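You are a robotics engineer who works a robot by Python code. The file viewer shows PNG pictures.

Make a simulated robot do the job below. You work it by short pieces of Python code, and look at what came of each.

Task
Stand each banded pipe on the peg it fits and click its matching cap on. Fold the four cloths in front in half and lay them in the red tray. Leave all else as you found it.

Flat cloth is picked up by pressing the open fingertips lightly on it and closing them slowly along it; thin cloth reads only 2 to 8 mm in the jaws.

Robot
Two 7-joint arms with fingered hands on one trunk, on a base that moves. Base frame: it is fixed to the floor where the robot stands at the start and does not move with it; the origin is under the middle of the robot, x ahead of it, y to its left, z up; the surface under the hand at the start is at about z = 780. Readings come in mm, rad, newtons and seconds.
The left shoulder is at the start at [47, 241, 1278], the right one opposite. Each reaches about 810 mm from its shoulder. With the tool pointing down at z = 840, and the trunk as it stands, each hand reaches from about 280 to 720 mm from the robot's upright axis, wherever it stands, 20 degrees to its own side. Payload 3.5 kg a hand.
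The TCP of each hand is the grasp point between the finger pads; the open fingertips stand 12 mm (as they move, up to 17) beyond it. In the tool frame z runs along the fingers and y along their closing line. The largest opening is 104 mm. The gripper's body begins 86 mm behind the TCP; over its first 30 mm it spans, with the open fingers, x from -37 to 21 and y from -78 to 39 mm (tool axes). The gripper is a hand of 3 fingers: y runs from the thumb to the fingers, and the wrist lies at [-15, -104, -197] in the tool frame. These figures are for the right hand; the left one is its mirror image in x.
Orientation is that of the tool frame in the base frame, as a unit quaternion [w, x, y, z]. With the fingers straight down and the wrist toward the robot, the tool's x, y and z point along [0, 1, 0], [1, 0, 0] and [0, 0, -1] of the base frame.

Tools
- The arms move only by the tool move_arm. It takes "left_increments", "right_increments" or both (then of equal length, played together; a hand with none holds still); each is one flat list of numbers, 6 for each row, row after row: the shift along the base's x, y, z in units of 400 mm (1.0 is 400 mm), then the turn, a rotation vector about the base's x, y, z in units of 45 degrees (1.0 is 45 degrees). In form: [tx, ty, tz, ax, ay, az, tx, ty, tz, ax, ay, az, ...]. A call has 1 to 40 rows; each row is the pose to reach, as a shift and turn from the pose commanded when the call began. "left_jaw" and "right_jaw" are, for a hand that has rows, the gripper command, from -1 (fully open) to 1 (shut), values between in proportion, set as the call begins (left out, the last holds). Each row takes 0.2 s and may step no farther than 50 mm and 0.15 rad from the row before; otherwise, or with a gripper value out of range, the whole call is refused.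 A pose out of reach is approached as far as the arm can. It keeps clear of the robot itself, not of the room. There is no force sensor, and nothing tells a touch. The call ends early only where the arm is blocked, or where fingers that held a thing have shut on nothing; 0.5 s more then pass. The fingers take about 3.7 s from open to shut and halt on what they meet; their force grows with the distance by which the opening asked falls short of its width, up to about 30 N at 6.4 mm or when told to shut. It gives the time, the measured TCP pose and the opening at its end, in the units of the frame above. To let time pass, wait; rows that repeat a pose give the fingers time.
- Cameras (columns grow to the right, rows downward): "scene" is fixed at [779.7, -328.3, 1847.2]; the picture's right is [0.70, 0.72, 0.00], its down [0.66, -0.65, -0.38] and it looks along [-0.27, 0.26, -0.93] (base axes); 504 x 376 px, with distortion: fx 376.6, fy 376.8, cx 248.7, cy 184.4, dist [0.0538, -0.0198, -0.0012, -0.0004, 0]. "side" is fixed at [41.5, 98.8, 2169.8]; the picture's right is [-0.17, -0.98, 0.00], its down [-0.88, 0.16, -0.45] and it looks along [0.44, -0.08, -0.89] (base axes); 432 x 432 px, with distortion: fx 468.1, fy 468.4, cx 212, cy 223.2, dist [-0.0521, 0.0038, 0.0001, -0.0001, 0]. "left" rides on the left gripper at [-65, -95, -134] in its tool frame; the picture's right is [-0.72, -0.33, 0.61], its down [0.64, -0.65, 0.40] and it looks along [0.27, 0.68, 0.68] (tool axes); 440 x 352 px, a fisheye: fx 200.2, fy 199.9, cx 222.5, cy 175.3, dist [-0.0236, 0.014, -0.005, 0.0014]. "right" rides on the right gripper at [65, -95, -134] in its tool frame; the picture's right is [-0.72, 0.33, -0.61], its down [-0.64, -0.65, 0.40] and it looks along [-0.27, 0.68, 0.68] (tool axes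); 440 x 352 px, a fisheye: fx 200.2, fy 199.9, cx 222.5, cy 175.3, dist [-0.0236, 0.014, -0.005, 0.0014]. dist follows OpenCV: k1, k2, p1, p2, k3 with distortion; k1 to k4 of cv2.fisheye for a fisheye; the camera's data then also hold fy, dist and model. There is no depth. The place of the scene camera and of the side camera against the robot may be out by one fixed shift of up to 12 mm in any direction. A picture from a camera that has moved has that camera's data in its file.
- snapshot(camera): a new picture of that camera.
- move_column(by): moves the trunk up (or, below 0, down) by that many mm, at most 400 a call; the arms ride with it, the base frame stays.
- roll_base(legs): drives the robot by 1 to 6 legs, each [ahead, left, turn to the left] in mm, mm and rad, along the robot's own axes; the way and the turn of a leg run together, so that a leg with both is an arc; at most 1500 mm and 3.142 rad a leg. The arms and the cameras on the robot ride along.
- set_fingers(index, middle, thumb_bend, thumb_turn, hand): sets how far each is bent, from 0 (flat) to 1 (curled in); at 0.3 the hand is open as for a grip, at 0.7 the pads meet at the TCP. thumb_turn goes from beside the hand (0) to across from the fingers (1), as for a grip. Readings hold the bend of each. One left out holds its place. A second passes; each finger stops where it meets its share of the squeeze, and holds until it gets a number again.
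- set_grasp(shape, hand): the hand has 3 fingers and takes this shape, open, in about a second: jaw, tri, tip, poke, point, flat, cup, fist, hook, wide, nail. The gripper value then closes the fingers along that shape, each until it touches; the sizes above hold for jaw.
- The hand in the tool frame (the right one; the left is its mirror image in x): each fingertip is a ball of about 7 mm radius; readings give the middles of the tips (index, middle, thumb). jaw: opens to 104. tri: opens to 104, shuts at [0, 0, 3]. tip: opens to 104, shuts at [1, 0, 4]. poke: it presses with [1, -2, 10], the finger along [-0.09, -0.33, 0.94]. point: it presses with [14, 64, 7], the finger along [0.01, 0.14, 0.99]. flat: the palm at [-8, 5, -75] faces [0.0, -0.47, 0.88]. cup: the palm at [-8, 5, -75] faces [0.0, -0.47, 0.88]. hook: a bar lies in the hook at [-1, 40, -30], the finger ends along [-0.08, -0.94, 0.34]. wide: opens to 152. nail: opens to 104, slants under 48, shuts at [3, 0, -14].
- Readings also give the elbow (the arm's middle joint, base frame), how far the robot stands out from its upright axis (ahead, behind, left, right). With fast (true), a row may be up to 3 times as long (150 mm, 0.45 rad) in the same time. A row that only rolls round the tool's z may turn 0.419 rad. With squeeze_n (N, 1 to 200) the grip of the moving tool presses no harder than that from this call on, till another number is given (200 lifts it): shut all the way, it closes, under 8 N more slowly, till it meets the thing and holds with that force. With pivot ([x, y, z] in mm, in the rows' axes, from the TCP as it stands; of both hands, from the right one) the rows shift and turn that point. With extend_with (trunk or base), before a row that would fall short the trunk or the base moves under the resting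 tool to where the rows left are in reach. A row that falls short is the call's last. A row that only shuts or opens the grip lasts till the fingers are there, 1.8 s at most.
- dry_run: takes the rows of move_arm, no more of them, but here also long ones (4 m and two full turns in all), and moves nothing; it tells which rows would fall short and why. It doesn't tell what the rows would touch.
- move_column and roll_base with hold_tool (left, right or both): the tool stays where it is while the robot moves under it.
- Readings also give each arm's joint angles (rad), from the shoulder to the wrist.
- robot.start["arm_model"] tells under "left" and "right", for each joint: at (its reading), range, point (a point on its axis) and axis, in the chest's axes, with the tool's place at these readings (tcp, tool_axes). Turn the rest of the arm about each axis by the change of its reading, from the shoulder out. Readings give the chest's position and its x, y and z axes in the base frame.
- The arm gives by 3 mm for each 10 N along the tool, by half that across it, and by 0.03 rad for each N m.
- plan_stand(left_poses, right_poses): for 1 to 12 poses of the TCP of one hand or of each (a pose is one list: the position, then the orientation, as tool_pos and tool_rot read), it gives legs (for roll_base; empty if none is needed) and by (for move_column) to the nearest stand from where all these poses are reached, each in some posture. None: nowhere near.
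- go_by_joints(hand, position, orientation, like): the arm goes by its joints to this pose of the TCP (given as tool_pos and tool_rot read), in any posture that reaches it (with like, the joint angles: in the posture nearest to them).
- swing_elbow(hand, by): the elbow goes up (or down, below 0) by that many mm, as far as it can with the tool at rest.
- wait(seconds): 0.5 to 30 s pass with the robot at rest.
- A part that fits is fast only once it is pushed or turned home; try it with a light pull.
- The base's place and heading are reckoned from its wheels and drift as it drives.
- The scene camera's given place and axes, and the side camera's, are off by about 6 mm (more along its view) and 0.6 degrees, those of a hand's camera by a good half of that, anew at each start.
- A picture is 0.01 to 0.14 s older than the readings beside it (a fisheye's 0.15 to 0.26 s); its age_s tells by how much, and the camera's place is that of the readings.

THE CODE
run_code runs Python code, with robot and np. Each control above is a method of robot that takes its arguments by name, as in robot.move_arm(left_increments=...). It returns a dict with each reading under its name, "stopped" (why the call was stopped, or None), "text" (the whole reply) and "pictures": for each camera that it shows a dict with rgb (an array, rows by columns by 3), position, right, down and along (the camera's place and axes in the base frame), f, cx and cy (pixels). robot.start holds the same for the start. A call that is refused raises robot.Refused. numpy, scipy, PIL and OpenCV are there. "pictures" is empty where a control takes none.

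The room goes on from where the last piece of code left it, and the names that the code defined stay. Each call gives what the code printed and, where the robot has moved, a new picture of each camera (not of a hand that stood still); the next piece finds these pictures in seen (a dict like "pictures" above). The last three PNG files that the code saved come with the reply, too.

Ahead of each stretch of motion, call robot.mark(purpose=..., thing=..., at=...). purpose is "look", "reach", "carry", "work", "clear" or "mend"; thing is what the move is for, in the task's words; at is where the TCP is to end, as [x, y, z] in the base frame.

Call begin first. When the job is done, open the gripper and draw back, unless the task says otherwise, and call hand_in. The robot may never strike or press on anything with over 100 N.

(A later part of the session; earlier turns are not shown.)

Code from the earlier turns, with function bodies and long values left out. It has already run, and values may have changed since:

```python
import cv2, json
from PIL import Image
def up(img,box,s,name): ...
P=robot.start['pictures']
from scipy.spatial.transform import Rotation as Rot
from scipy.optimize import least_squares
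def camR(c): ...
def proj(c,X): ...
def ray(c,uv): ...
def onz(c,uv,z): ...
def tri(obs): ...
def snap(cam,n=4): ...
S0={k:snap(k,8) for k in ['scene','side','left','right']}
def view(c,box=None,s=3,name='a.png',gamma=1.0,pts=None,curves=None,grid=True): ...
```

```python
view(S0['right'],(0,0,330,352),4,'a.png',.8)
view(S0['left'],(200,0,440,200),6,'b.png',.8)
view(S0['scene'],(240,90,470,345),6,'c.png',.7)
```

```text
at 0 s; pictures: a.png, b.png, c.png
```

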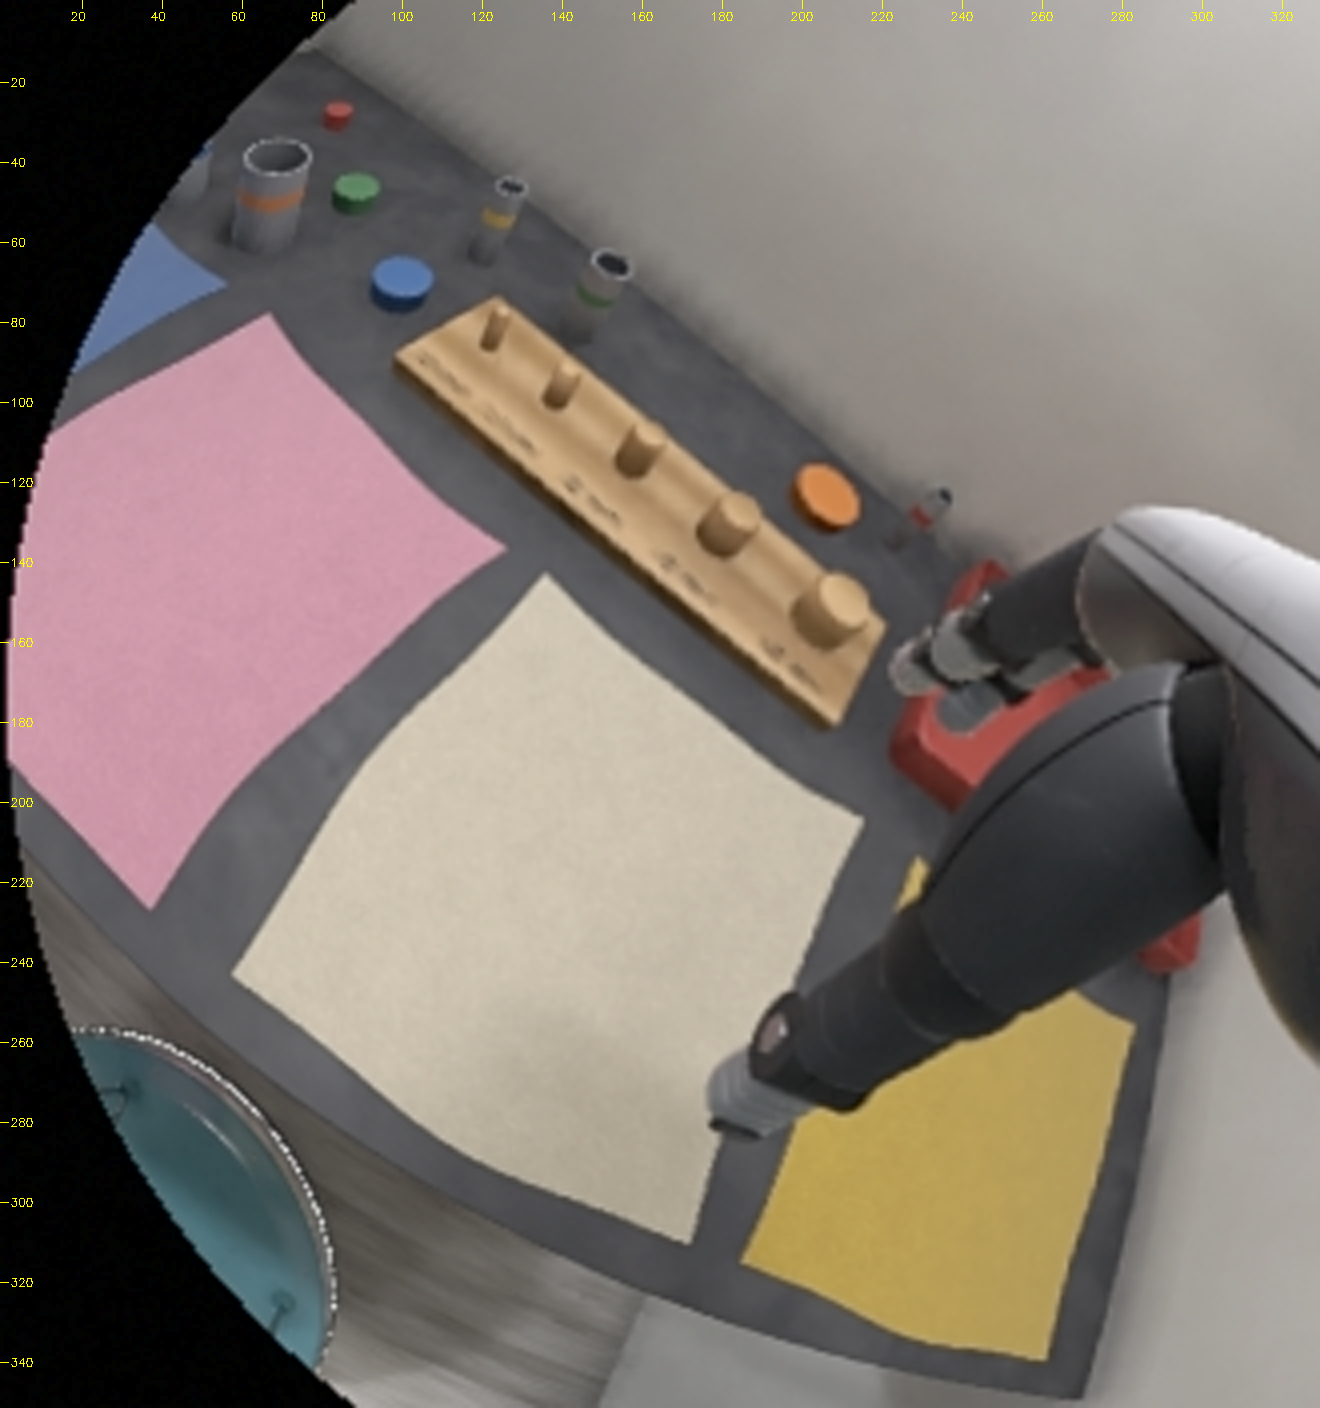

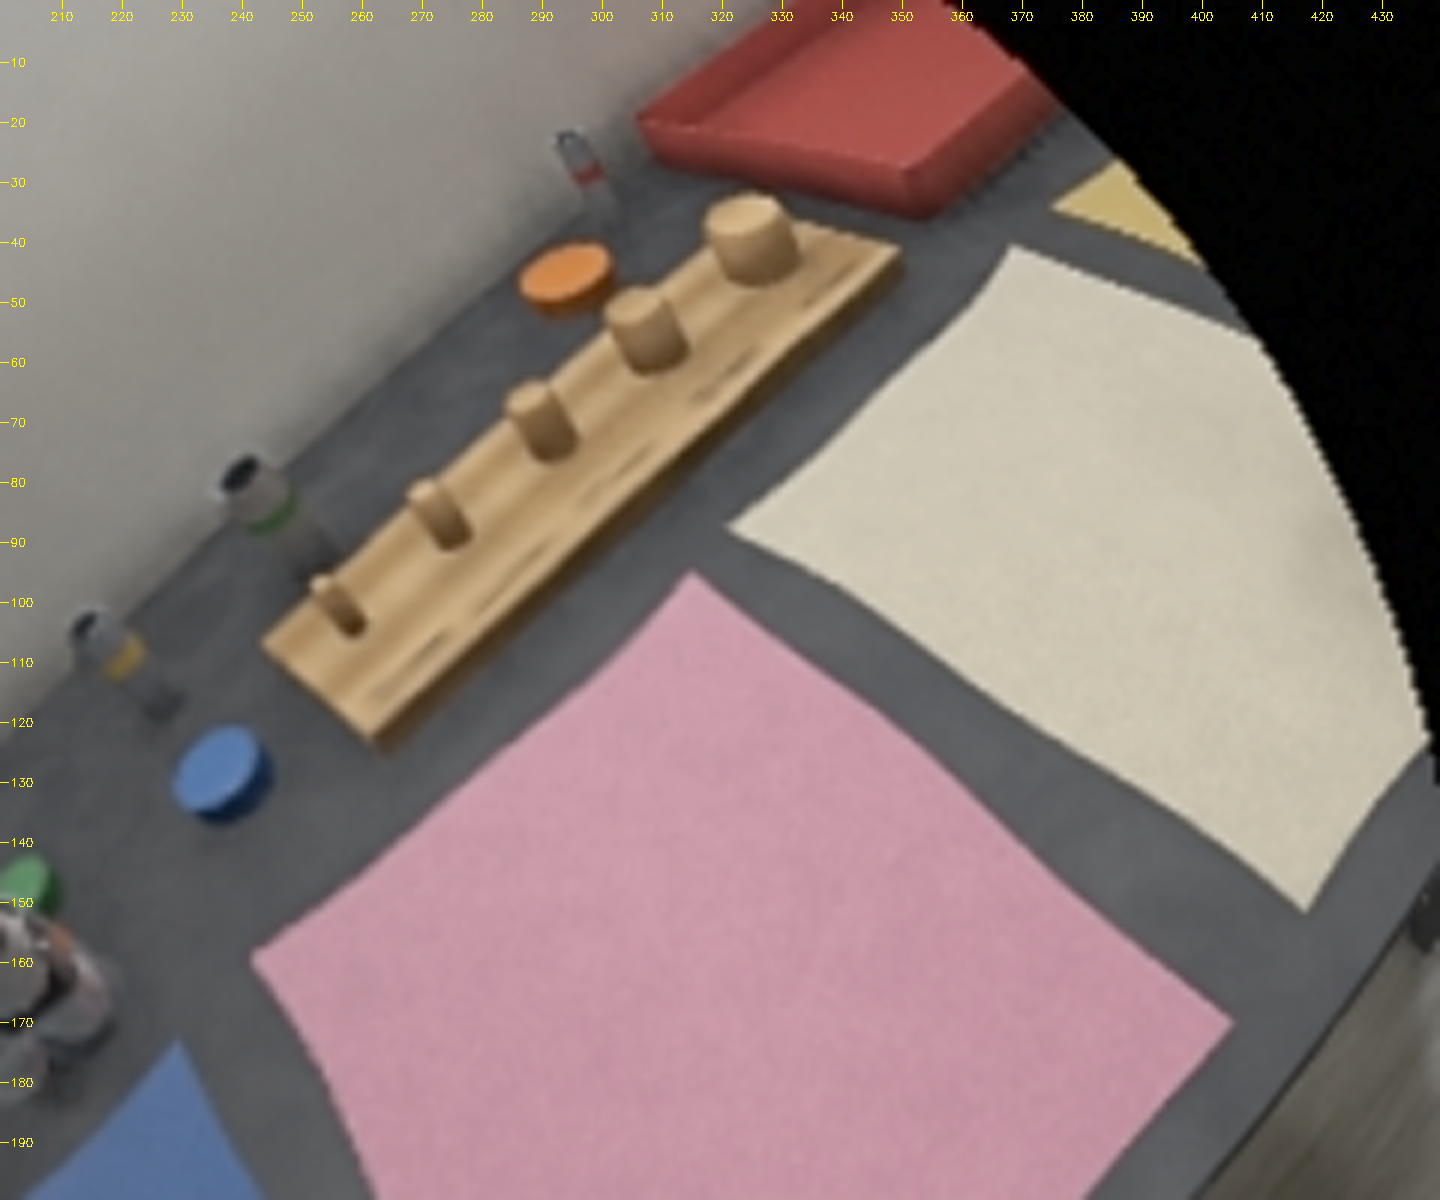

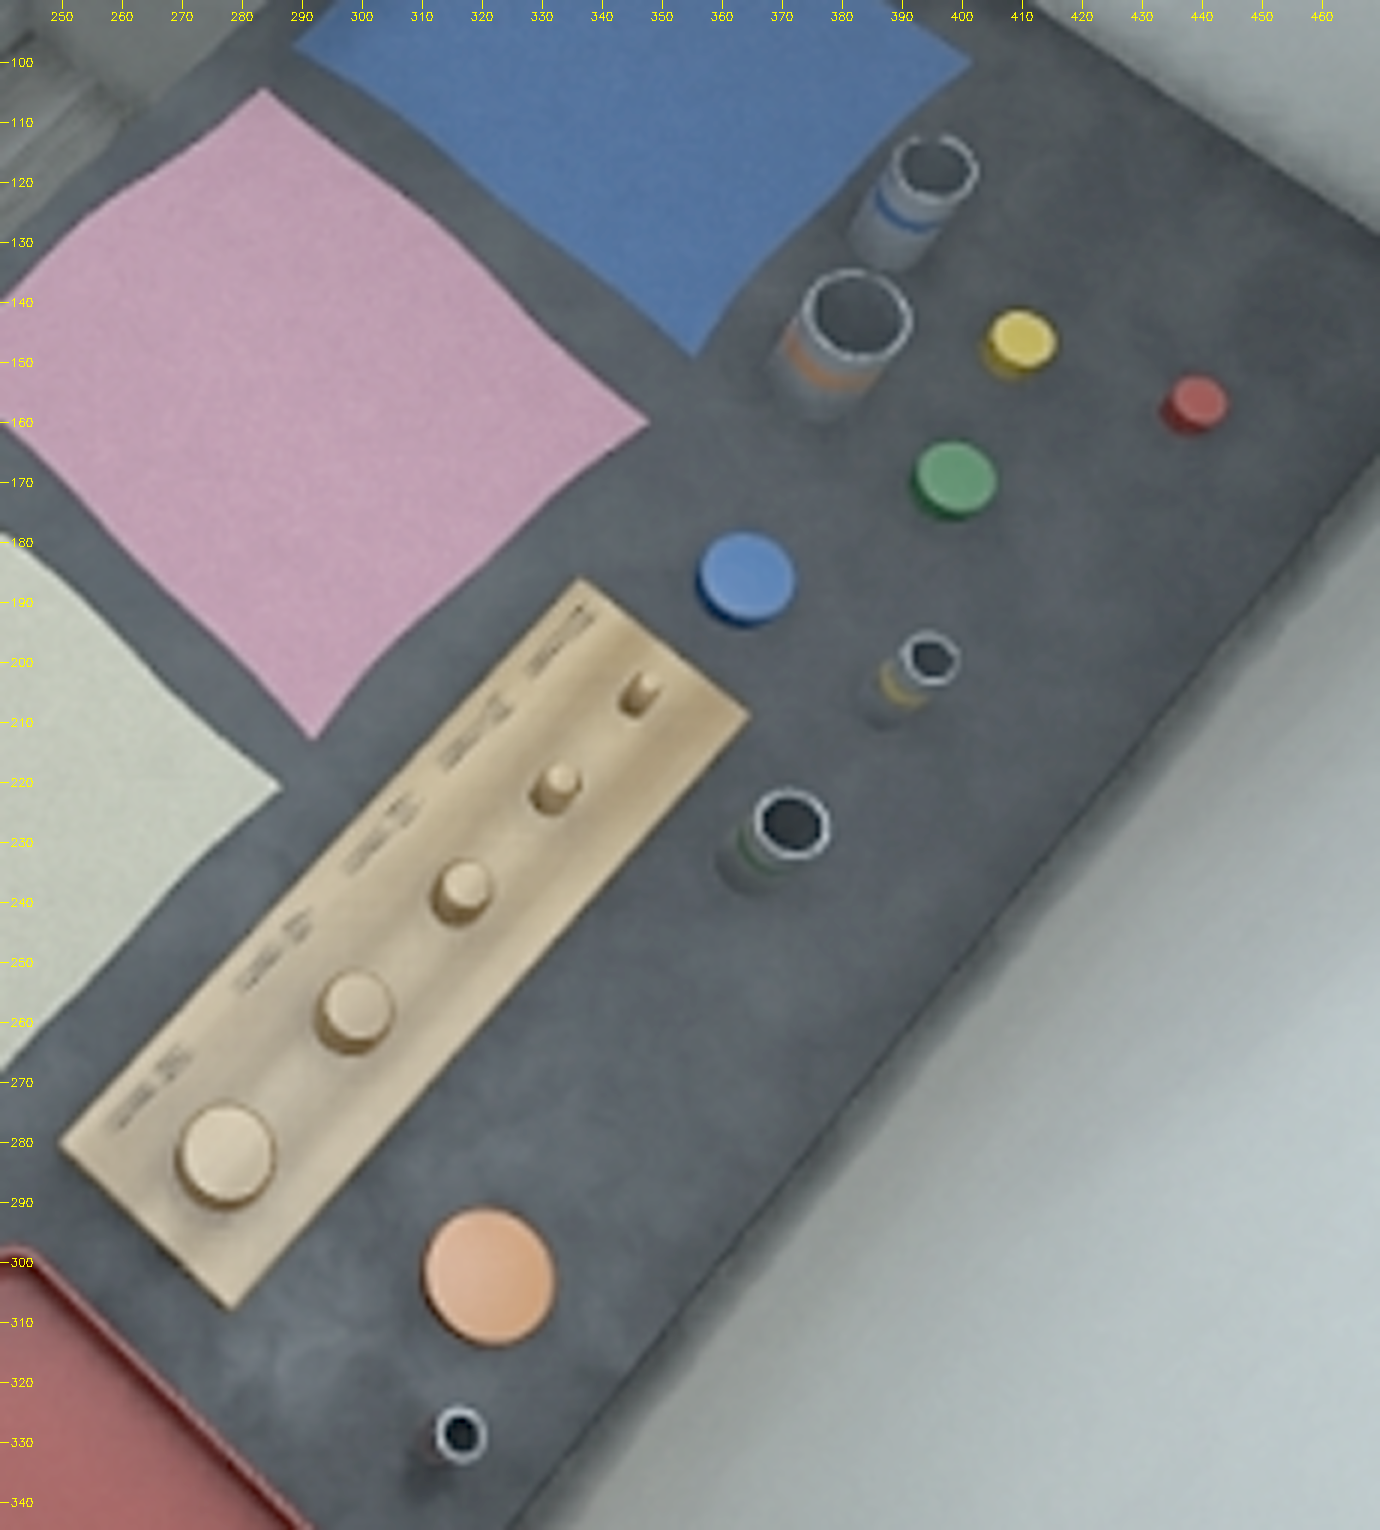

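```python
def Z(d,x0,y0,s): return {k:(x0+(v[0]+.5)/s-.5,y0+(v[1]+.5)/s-.5) for k,v in d.items()}
ob={}
ob['scene']={**Z(dict(bNL=(1007,161),bFL=(1206,301),bFR=(1067,448),bNR=(866,293),pNL=(851,314),pFL=(1044,481),pFR=(876,640),pNR=(685,452),cNL=(654,485),cFL=(861,663),cFR=(683,859),cNR=(476,657),yNL=(451,680),yFL=(648,899),yFR=(426,1123),yNR=(232,872),tNL=(1015,123),tFL=(1466,426),tNR=(162,901)),0,0,3),
 **Z(dict(BNL=(580,577),BFL=(751,714),BFR=(232,1311),BNR=(58,1142),Cr=(1199,402),Cy=(1023,339),Cg=(956,478),Cb=(747,577),Co=(489,1276),Pb=(935,168),Po=(857,315),Py=(930,657),Pg=(792,823),Pr=(461,1434),G1=(646,685),G2=(562,782),G3=(466,883),G4=(358,1006),G5=(228,1152)),240,90,6)}
ob['side']=Z(dict(bFL=(120,542),bFR=(398,490),bNL=(134,858),pFL=(446,473),pFR=(718,434),pNR=(764,735),pNL=(469,782),cFL=(746,424),cFR=(1006,369),cNR=(1097,655),cNL=(818,720),yFL=(1051,358),yFR=(1303,318),yNL=(1130,645),BFL=(530,317),BFR=(918,244),BNR=(946,339),BNL=(546,414),Cr=(217,316),Cy=(256,389),Cg=(348,352),Cb=(476,370),Co=(810,198),Pb=(235,455),Po=(339,411),Py=(459,261),Pg=(574,238),Pr=(872,134),tFL=(53,280),tNL=(76,911)),0,130,3.5)
ob['right']=Z(dict(bFR=(228,285),pFL=(270,312),pFR=(508,548),pNR=(150,911),cFL=(546,572),cFR=(864,819),cNR=(691,1245),cNL=(231,973),yFL=(918,855),yFR=(1135,1025),yNR=(1047,1361),yNL=(741,1263),BNL=(394,356),BFL=(499,295),BFR=(886,625),BNR=(838,722),Cr=(339,110),Cg=(356,186),Cb=(402,276),Co=(828,495),Po=(277,157),Py=(511,186),Pg=(611,264),Pr=(942,496),G1=(503,312),G2=(570,367),G3=(649,435),G4=(741,510),G5=(844,599),tNR=(1083,1399)),0,0,4)
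ob['left']={**Z(dict(pFL=(250,958),pFR=(692,569),pNR=(1235,1022),cFL=(725,526),cFR=(1011,244),cNL=(1306,914),yFL=(1050,207),bFR=(179,1038),BFL=(261,643),BNL=(372,738),BNR=(900,248),Cb=(218,768),Co=(565,272),Py=(87,630),Pg=(240,475),Pr=(567,138),G1=(319,583),G2=(423,491),G3=(524,395),G4=(633,303),G5=(742,213)),200,0,6),**Z(dict(pNL=(901,781),bNR=(863,818),bNL=(592,962),tNL=(568,1008)),0,0,3)}
def adj(c,p):
    c=dict(c);R=camR(c); c['position']=np.asarray(c['position'])+p[3:6]@R
    R2=Rot.from_rotvec(p[:3]).as_matrix()@R
    c['right'],c['down'],c['along']=R2; return c
cams=['scene','side','left','right']
names=sorted({k for c in cams for k in ob[c]})
X0=np.array([tri([(S0[c],ob[c][k]) for c in cams if k in ob[c]]) for k in names])
def res(x):
    r=[];cp=x[:24].reshape(4,6);X=x[26:].reshape(-1,3)
    for i,c in enumerate(cams):
        cc=adj(S0[c],cp[i]); idx=[names.index(k) for k in ob[c]]
        r.append(((proj(cc,X[idx])-np.array(list(ob[c].values())))/.35).ravel())
        r.append(cp[i,:3]/(0.008 if i<2 else .004)); r.append(cp[i,3:]/(8 if i<2 else 2.5))
    for j,k in enumerate(names):
        if k[0] in 'bpcy': r.append([(X[j,2]-x[24]-1.5)/.7])
        if k[0]=='t': r.append([(X[j,2]-x[24])/.7])
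        if k[0]=='B': r.append([(X[j,2]-x[25])/.3])
    r.append([(x[24]-780)/3])
    return np.concatenate(r)
sol=least_squares(res,np.r_[np.zeros(24),780,795,X0.ravel()],loss='soft_l1',x_scale='jac')
CP=dict(zip(cams,sol.x[:24].reshape(4,6)));W=dict(zip(names,sol.x[26:].reshape(-1,3)))
np.set_printoptions(precision=2,suppress=True,linewidth=160)
print(np.sqrt(np.mean(sol.fun**2)),sol.x[24:26])
for c in cams: print(c,np.degrees(CP[c][:3]),CP[c][3:])
for k in names: print(k,W[k])
```

```text
0.5682899790029775 [781.75 799.52]
scene [ 0.03 -0.04 -0.13] [ 7.2  -6.72  3.18]
side [-0.16 -0.17  0.29] [  2.62  -1.3  -11.76]
left [ 0.73  0.02 -0.3 ] [0.82 0.12 1.5 ]
right [ 0.04  0.03 -0.08] [0.09 0.55 0.06]
BFL [765.22 168.86 799.57]
BFR [ 779.65 -209.99  799.48]
BNL [660.5  164.56 799.46]
BNR [ 675.47 -213.75  799.56]
Cb [717.86 224.91 798.14]
Cg [757.01 341.84 798.25]
Co [ 849.22 -117.43  797.06]
Cr [816.85 462.93 797.86]
Cy [732.86 429.06 798.59]
G1 [721.89 131.53 831.56]
G2 [724.83  67.6  830.69]
G3 [726.14  -2.09 831.95]
G4 [729.65 -79.03 832.02]
G5 [ 732.99 -166.72  831.39]
Pb [645.05 437.28 853.28]
Pg [811.2  116.96 852.01]
Po [670.67 344.11 851.93]
Pr [ 878.36 -181.96  850.04]
Py [805.71 225.3  851.64]
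bFL [608.66 560.38 783.17]
bFR [618.6  309.09 783.34]
bNL [327.34 551.89 783.33]
bNR [337.2  301.44 783.27]
cFL [629.18 -15.26 783.44]
cFR [ 642.97 -266.16  783.29]
cNL [346.17 -28.46 783.04]
cNR [ 360.7  -279.86  783.33]
pFL [626.87 264.09 783.25]
pFR [623.47  11.99 783.47]
pNL [344.34 270.03 783.19]
pNR [340.92  18.98 783.52]
tFL [892.58 625.53 781.67]
tNL [294.33 600.87 781.46]
tNR [ 341.45 -620.37  781.48]
yFL [ 646.5  -312.24  783.24]
yFR [ 647.23 -563.95  783.17]
yNL [ 362.99 -310.61  783.33]
yNR [ 364.91 -562.61  783.28]
at 0 s; pictures: none, as the robot has not moved
```

```python
C0={c:adj(S0[c],CP[c]) for c in cams}
def z3(c,P,z,x0=0,y0=0,s=3): return onz(C0[c],[(x0+(p[0]+.5)/s-.5,y0+(p[1]+.5)/s-.5) for p in P],z)
print('floor pts',z3('scene',[(738,285),(660,350),(790,325),(218,742),(312,652),(265,797),(190,548),(398,490),(680,428),(470,617)],0))
print('side floor',z3('side',[(1200,685),(1255,850),(1185,770)],0,0,130,3.5))
for z in (810,820): print('tray',z,z3('side',[(930,117),(1240,63),(1314,248),(985,310)],z,0,130,3.5), z3('scene',[(728,887),(918,1080)],z))
for z in (1300,1350,1400): print('chest',z,z3('side',[(715,845),(1185,832)],z,0,130,3.5))
print(robot.plan_stand(right_poses=[[878,-182,840,0,.7071,.7071,0]])['text'])
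print(robot.plan_stand(left_poses=[[817,463,790,0,.7071,.7071,0],[733,-167,860,0,.7071,.7071,0]])['text'])
r=robot.dry_run(right_increments=[(878-445)/400,(-182+158)/400,(840-1036)/400,0,0,0]);print(r)
r=robot.dry_run(right_increments=[(678-445)/400,(-182+158)/400,(840-1036)/400,0,0,0]);print(r)
view(S0['side'],None,3,'a.png',.8)
```

```text
floor pts [[-176.12  593.05    0.  ]
 [-174.63  384.55    0.  ]
 [ -40.94  600.66    0.  ]
 [-127.87 -640.79    0.  ]
 [-147.03 -441.67    0.  ]
 [  -0.53 -638.97    0.  ]
 [-449.17 -478.23   -0.  ]
 [-287.53 -151.56    0.  ]
 [ -26.04  297.15    0.  ]
 [  -9.83 -212.77    0.  ]]
side floor [[ 477.4  -617.26    0.  ]
 [ 255.26 -625.86    0.  ]
 [ 371.04 -564.78    0.  ]]
tray 810 [[ 915.17 -252.19  810.  ]
 [ 927.66 -582.35  810.  ]
 [ 705.88 -586.59  810.  ]
 [ 693.84 -255.14  810.  ]] [[ 691.46 -255.68  810.  ]
 [ 910.69 -249.28  810.  ]]
tray 820 [[ 908.76 -249.64  820.  ]
 [ 921.16 -577.4   820.  ]
 [ 701.   -581.6   820.  ]
 [ 689.04 -252.58  820.  ]] [[ 692.31 -256.28  820.  ]
 [ 909.43 -249.94  820.  ]]
chest 1300 [[ 177.09   83.18 1300.  ]
 [ 140.7  -161.21 1300.  ]]
chest 1350 [[ 169.14   83.96 1350.  ]
 [ 134.81 -146.55 1350.  ]]
chest 1400 [[ 161.19   84.74 1400.  ]
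 [ 128.93 -131.9  1400.  ]]
legs: [[150.0, 0.0, 0.0], [0.0, 0.0, 0.262]]
by: -200.0
legs: [[150.0, 75.0, 0.0], [0.0, 0.0, -0.524]]
by: -200.0
{'stopped': None, 'text': 'right hand would fall short: row 1 (row 1: the arm is stretched; short by 186.0 mm and 0.0 rad; no clear posture reaches the last pose from here; it does with the base 100.0 mm ahead and 0.0 to the left and the trunk moved by -300.0; with extend_with the robot looks for a place from which the rows are in reach)\nright fingertips at the last pose, as now bent (base frame): [[936.0, -176.0, 837.0], [937.0, -193.0, 836.0], [819.0, -182.0, 838.0]]', 'right hand would fall short': 'row 1 (row 1: the arm is stretched; short by 186.0 mm and 0.0 rad; no clear posture reaches the last pose from here; it does with the base 100.0 mm ahead and 0.0 to the left and the trunk moved by -300.0; with extend_with the robot looks for a place from which the rows are in reach)', 'right fingertips at the last pose, as now bent (base frame)': [[936.0, -176.0, 837.0], [937.0, -193.0, 836.0], [819.0, -182.0, 838.0]], 'pictures': {}}
{'stopped': None, 'text': 'every row is in reach\nright fingertips at the last pose, as now bent (base frame): [[736.0, -176.0, 837.0], [737.0, -193.0, 836.0], [619.0, -182.0, 838.0]]', 'every row is in reach': '', 'right fingertips at the last pose, as now bent (base frame)': [[736.0, -176.0, 837.0], [737.0, -193.0, 836.0], [619.0, -182.0, 838.0]], 'pictures': {}}
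at 0 s; pictures: scene, side, a.png
```

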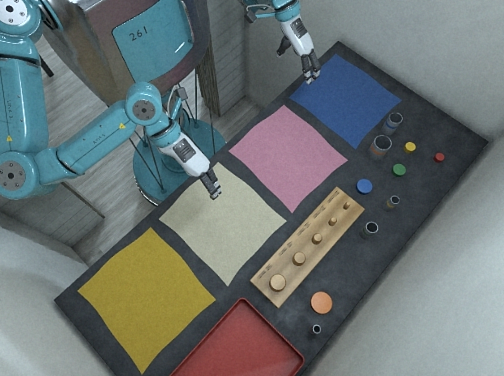

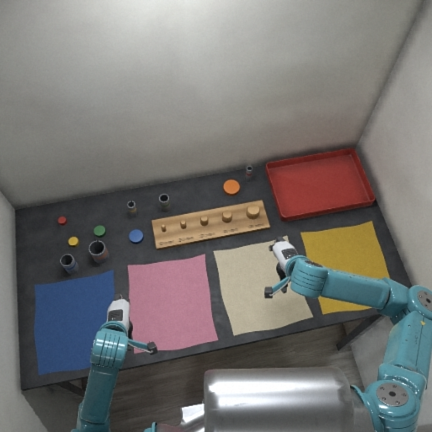

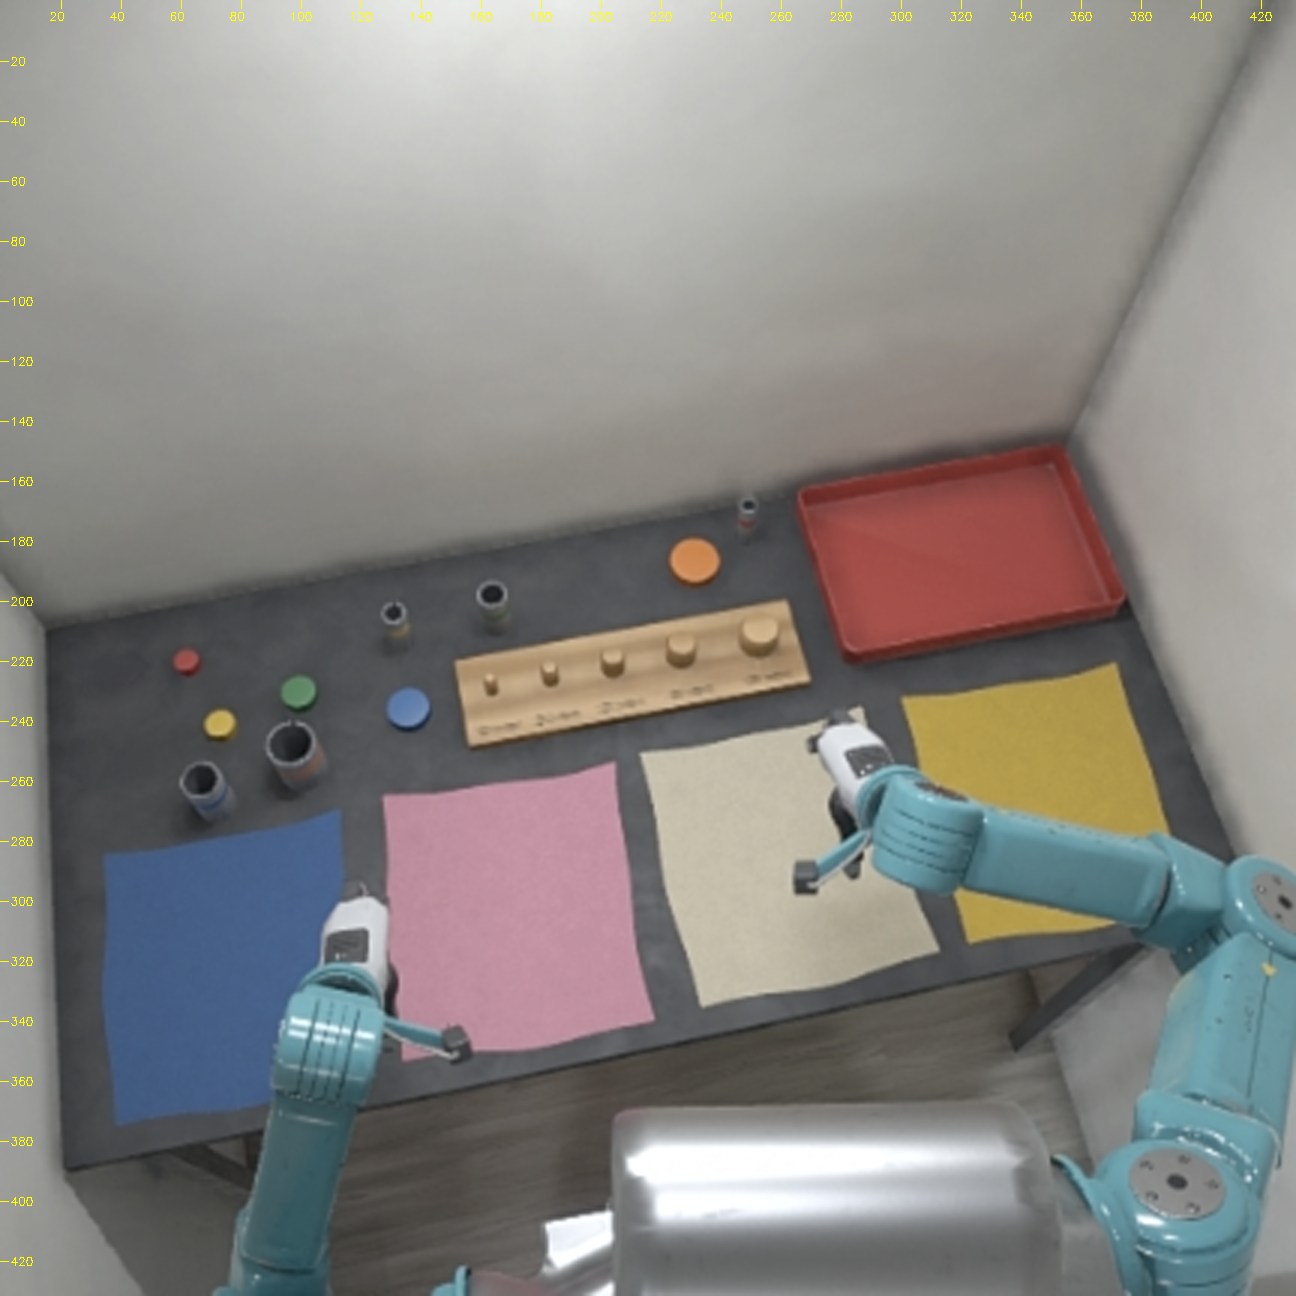

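```python
view(S0['scene'],(30,0,260,210),6,'a.png',.7)
def symm(pa,pb):
    f=lambda X:np.r_[(proj(C0['scene'],[X[0],-X[1],X[2]])[0]-pa),(proj(C0['scene'],X)[0]-pb)]
    s=least_squares(f,[120,80,1050]);return s.x,s.fun
print(symm(np.array([415,258])/3,np.array([590,135])/3))
for p in [(480,285),(530,255),(570,215),(600,150),(612,60),(430,300)]:
    r=ray(C0['scene'],np.array(p)/3)[0];o=C0['scene']['position']
    print(p,[ (o+r*(y-o[1])/r[1]).round() for y in (0,60,120)])
Q=[0,.7071,.7071,0]
for x in (720,740,760,780,800,820,840,860):
    r=robot.dry_run(right_increments=[(x-445)/400,(-225+158)/400,(840-1036)/400,0,0,0]);print(x,r['text'].split('\n')[0][:260])
```

```text
(array([ 150.91,   98.52, 1036.69]), array([ 0.44,  0.6 , -0.46, -0.63]))
(480, 285) [array([ 29.,   0., 783.]), array([-112.,   60.,  582.]), array([-254.,  120.,  381.])]
(530, 255) [array([165.,   0., 966.]), array([ 50.,  60., 800.]), array([-66., 120., 634.])]
(570, 215) [array([ 252.,    0., 1100.]), array([152.,  60., 959.]), array([ 53., 120., 818.])]
(600, 150) [array([ 310.,    0., 1220.]), array([ 221.,   60., 1102.]), array([133., 120., 984.])]
(612, 60) [array([ 339.,    0., 1320.]), array([ 256.,   60., 1220.]), array([ 173.,  120., 1121.])]
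(430, 300) [array([-146.,    0.,  573.]), array([-321.,   60.,  333.]), array([-495.,  120.,   92.])]
720 right hand would fall short: row 1 (row 1: the arm is stretched; short by 36.0 mm and 0.0 rad; the last pose is in reach with the trunk moved by -150.0 mm; with extend_with the robot looks for a place from which the rows are in reach)
740 right hand would fall short: row 1 (row 1: the arm is stretched; short by 55.0 mm and 0.0 rad; the last pose is in reach with the trunk moved by -200.0 mm; with extend_with the robot looks for a place from which the rows are in reach)
760 right hand would fall short: row 1 (row 1: the arm is stretched; short by 75.0 mm and 0.0 rad; the last pose is in reach with the trunk moved by -250.0 mm; with extend_with the robot looks for a place from which the rows are in reach)
780 right hand would fall short: row 1 (row 1: the arm is stretched; short by 93.0 mm and 0.0 rad; the last pose is in reach with the trunk moved by -300.0 mm; with extend_with the robot looks for a place from which the rows are in reach)
800 right hand would fall short: row 1 (row 1: the arm is stretched; short by 112.0 mm and 0.0 rad; the last pose is in reach with the trunk moved by -350.0 mm; with extend_with the robot looks for a place from which the rows are in reach)
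820 right hand would fall short: row 1 (row 1: the arm is stretched; short by 131.0 mm and 0.0 rad; the last pose is in reach with the trunk moved by -300.0 mm; with extend_with the robot looks for a place from which the rows are in reach)
840 right hand would fall short: row 1 (row 1: the arm is stretched; short by 150.0 mm and 0.0 rad; the last pose is in reach with the trunk moved by -350.0 mm; with extend_with the robot looks for a place from which the rows are in reach)
860 right hand would fall short: row 1 (row 1: the arm is stretched; short by 169.0 mm and 0.0 rad; no clear posture reaches the last pose from here; it does with the base 100.0 mm ahead and 0.0 to the left and the trunk moved by -300.0; with extend_with the robot
at 0 s; pictures: scene, side, a.png
```

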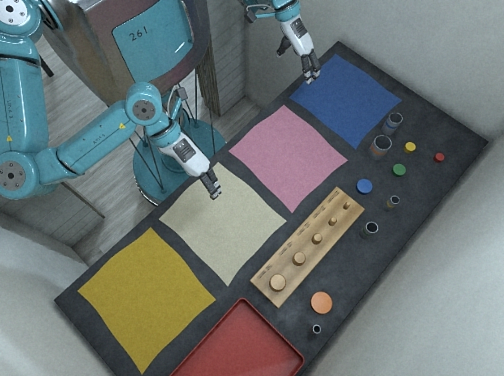

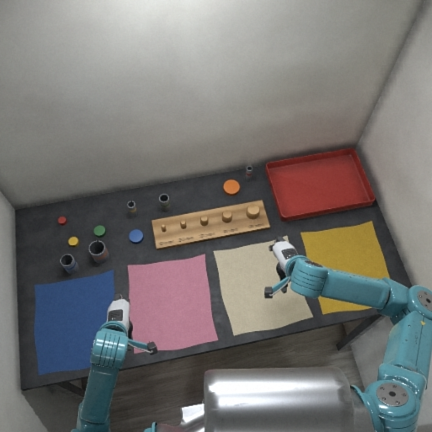

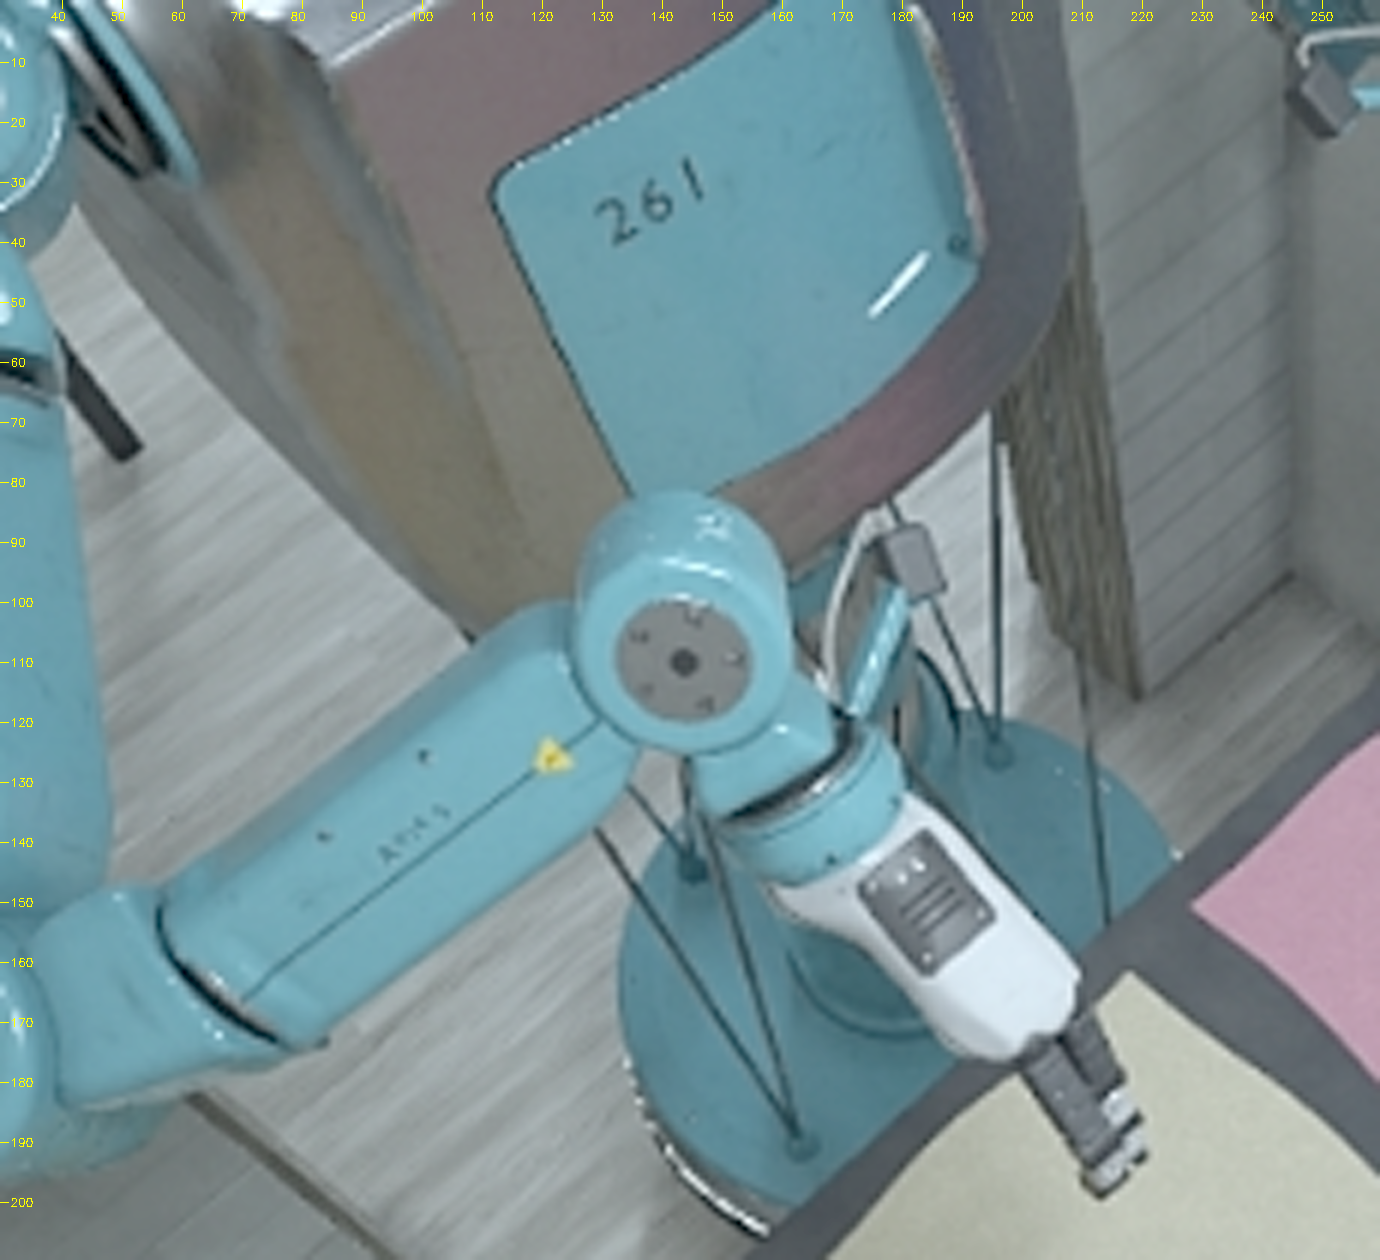

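```python
def qR(q): return Rot.from_quat([q[1],q[2],q[3],q[0]])
def Rq(R): q=R.as_quat(); return [q[3],q[0],q[1],q[2]]
RD=Rot.from_matrix(np.array([[0,1,0],[1,0,0],[0,0,-1.]]).T)
def ori(yaw=0,pitch=0,roll=0):
    # pitch>0: fingers lean forward
    return Rot.from_euler('z',yaw,degrees=True)*Rot.from_euler('y',-pitch,degrees=True)*Rot.from_euler('x',roll,degrees=True)*RD
ST={'r':robot.start}; CMD={}
LOG=[]
def pose(h,r=None):
    r=r or ST['r']; return np.array(r[h+'_tool_pos'],float),qR(r[h+'_tool_rot'])
def sync(hs=('left','right')):
    for h in hs: CMD[h]=pose(h)
def show(r,hs=('left','right')):
    if r.get('stopped'): print('STOPPED',r['stopped'])
    for h in hs:
        p,R=pose(h,r); e=(R*RD.inv()).as_euler('ZYX',degrees=True)
        print(h,p,'ypr',e*[1,-1,1],'w',r[h+'_grip_width'],'elb',r[h+'_elbow'],'q',np.round(r[h+'_joint angles'],2),'tips',r[h+'_fingertips'])
    print('t',r['time_s'],'base',r['robot x, y, heading'],'chest',r['chest position'],'out',r['stands out'])
def keep(r):
    ST['r']=r; LOG.append({k:v for k,v in r.items() if k!='pictures'}); return r
robot.mark(purpose='reach',thing='banded pipes',at=[544,241,876])
r=keep(robot.move_column(by=-130)); show(r); print(r['chest axes'])
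r=keep(robot.roll_base(legs=[[170,-10,0]])); show(r); sync(); print(r['text'])
```

```text
left [380.8 250.5 844.5] ypr [ 0.   -5.51  0.  ] w 103.7 elb [106.0, 371.0, 874.0] q [ 0.16  0.46 -0.08  2.51  0.34 -1.85  0.43] tips [[-6.3, 58.1, 2.1], [10.9, 59.7, 4.3], [0.2, -59.2, 1.8]]
right [ 444.6 -158.2  906.8] ypr [ 0.16 -0.08  0.08] w 103.7 elb [254.0, -386.0, 943.0] q [ 0.79  0.56 -0.7   2.38  0.44 -1.94  0.96] tips [[5.8, 57.8, 2.6], [-10.9, 58.6, 4.0], [-0.3, -59.0, 1.8]]
t 2.1 base [1.9, 0.4, 0.003] chest [63.0, -0.0, 1150.2] out [520.0, 240.0, 440.0, 460.0]
[[0.9844, 0.0, -0.1761], [0.0, 1.0, 0.0], [0.1761, 0.0, 0.9844]]
left [556.4 242.9 843.2] ypr [ 0.16 -5.84  0.01] w 103.7 elb [281.0, 362.9, 874.0] q [ 0.16  0.46 -0.08  2.51  0.35 -1.85  0.43] tips [[-6.3, 58.1, 2.1], [10.9, 59.7, 4.3], [0.2, -59.2, 1.8]]
right [ 621.2 -166.2  905.5] ypr [ 0.16 -0.24  0.08] w 103.7 elb [431.0, -395.0, 943.0] q [ 0.79  0.56 -0.7   2.38  0.44 -1.94  0.96] tips [[5.8, 57.8, 2.6], [-10.9, 58.6, 4.0], [-0.3, -59.0, 1.8]]
t 3.9 base [172.5, -10.6, 0.008] chest [239.5, -9.0, 1150.0] out [520.0, 240.0, 440.0, 460.0]
time_s: 3.9
left_tool_pos: [556.4, 242.9, 843.2]
left_tool_rot: [-0.036, 0.705, 0.707, -0.036]
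left_grip_width: 103.7
left_shape: jaw
left_bend: [0.3, 0.3, 0.3, 0.97]
left_fingertips: [[-6.3, 58.1, 2.1], [10.9, 59.7, 4.3], [0.2, -59.2, 1.8]]
left_joint angles: [0.159, 0.457, -0.082, 2.51, 0.347, -1.854, 0.429]
left_elbow: [281.0, 362.9, 874.0]
right_tool_pos: [621.2, -166.2, 905.5]
right_tool_rot: [-0.002, 0.706, 0.708, -0.001]
right_grip_width: 103.7
right_shape: jaw
right_bend: [0.3, 0.3, 0.3, 0.97]
right_fingertips: [[5.8, 57.8, 2.6], [-10.9, 58.6, 4.0], [-0.3, -59.0, 1.8]]
right_joint angles: [0.794, 0.564, -0.696, 2.379, 0.436, -1.939, 0.955]
right_elbow: [431.0, -395.0, 943.0]
trunk travel left (down, up): [-244.0, 510.0]
robot x, y, heading: [172.5, -10.6, 0.008]
stands out: [520.0, 240.0, 440.0, 460.0]
chest position: [239.5, -9.0, 1150.0]
chest axes: [[0.9842, 0.0028, -0.177], [-0.0028, 1.0, 0.0], [0.177, 0.0005, 0.9842]]
at 4 s; pictures: scene, right, left, side
```

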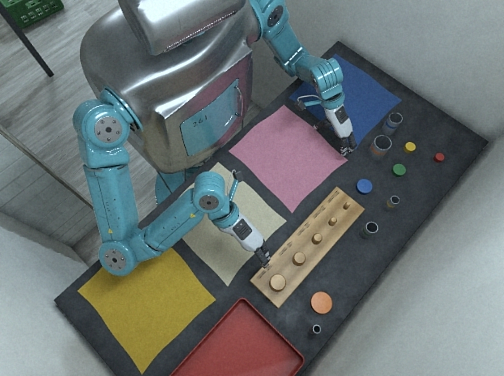

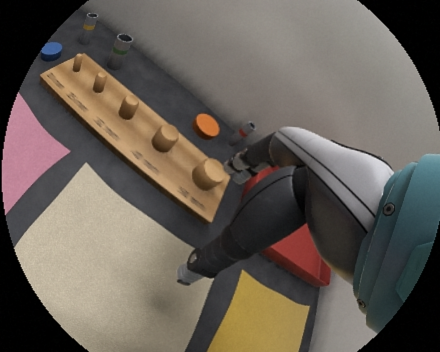

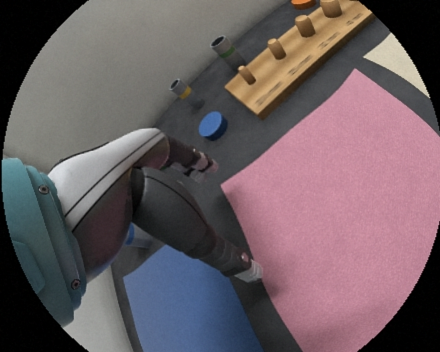

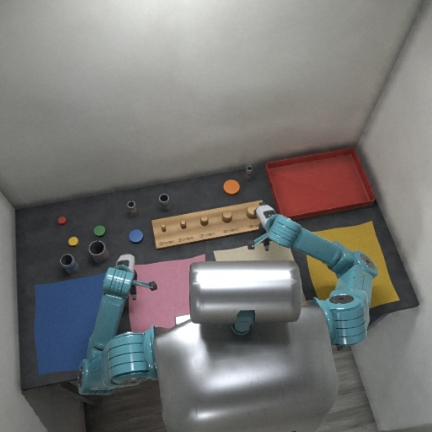

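```python
def hsnap(h,n=4):
    c=snap(h,n); c['cam']=h; c['stand']=STAND; c['tool']=pose(h); return c
STAND=1
for k in cams: S0[k]['cam']=k; S0[k]['stand']=0
V1={h:hsnap(h,6) for h in ('left','right')}
view(V1['right'],(30,0,270,230),6,'a.png',.8)
view(V1['left'],(150,0,400,200),6,'b.png',.8)
```

```text
at 4 s; pictures: a.png, b.png
```

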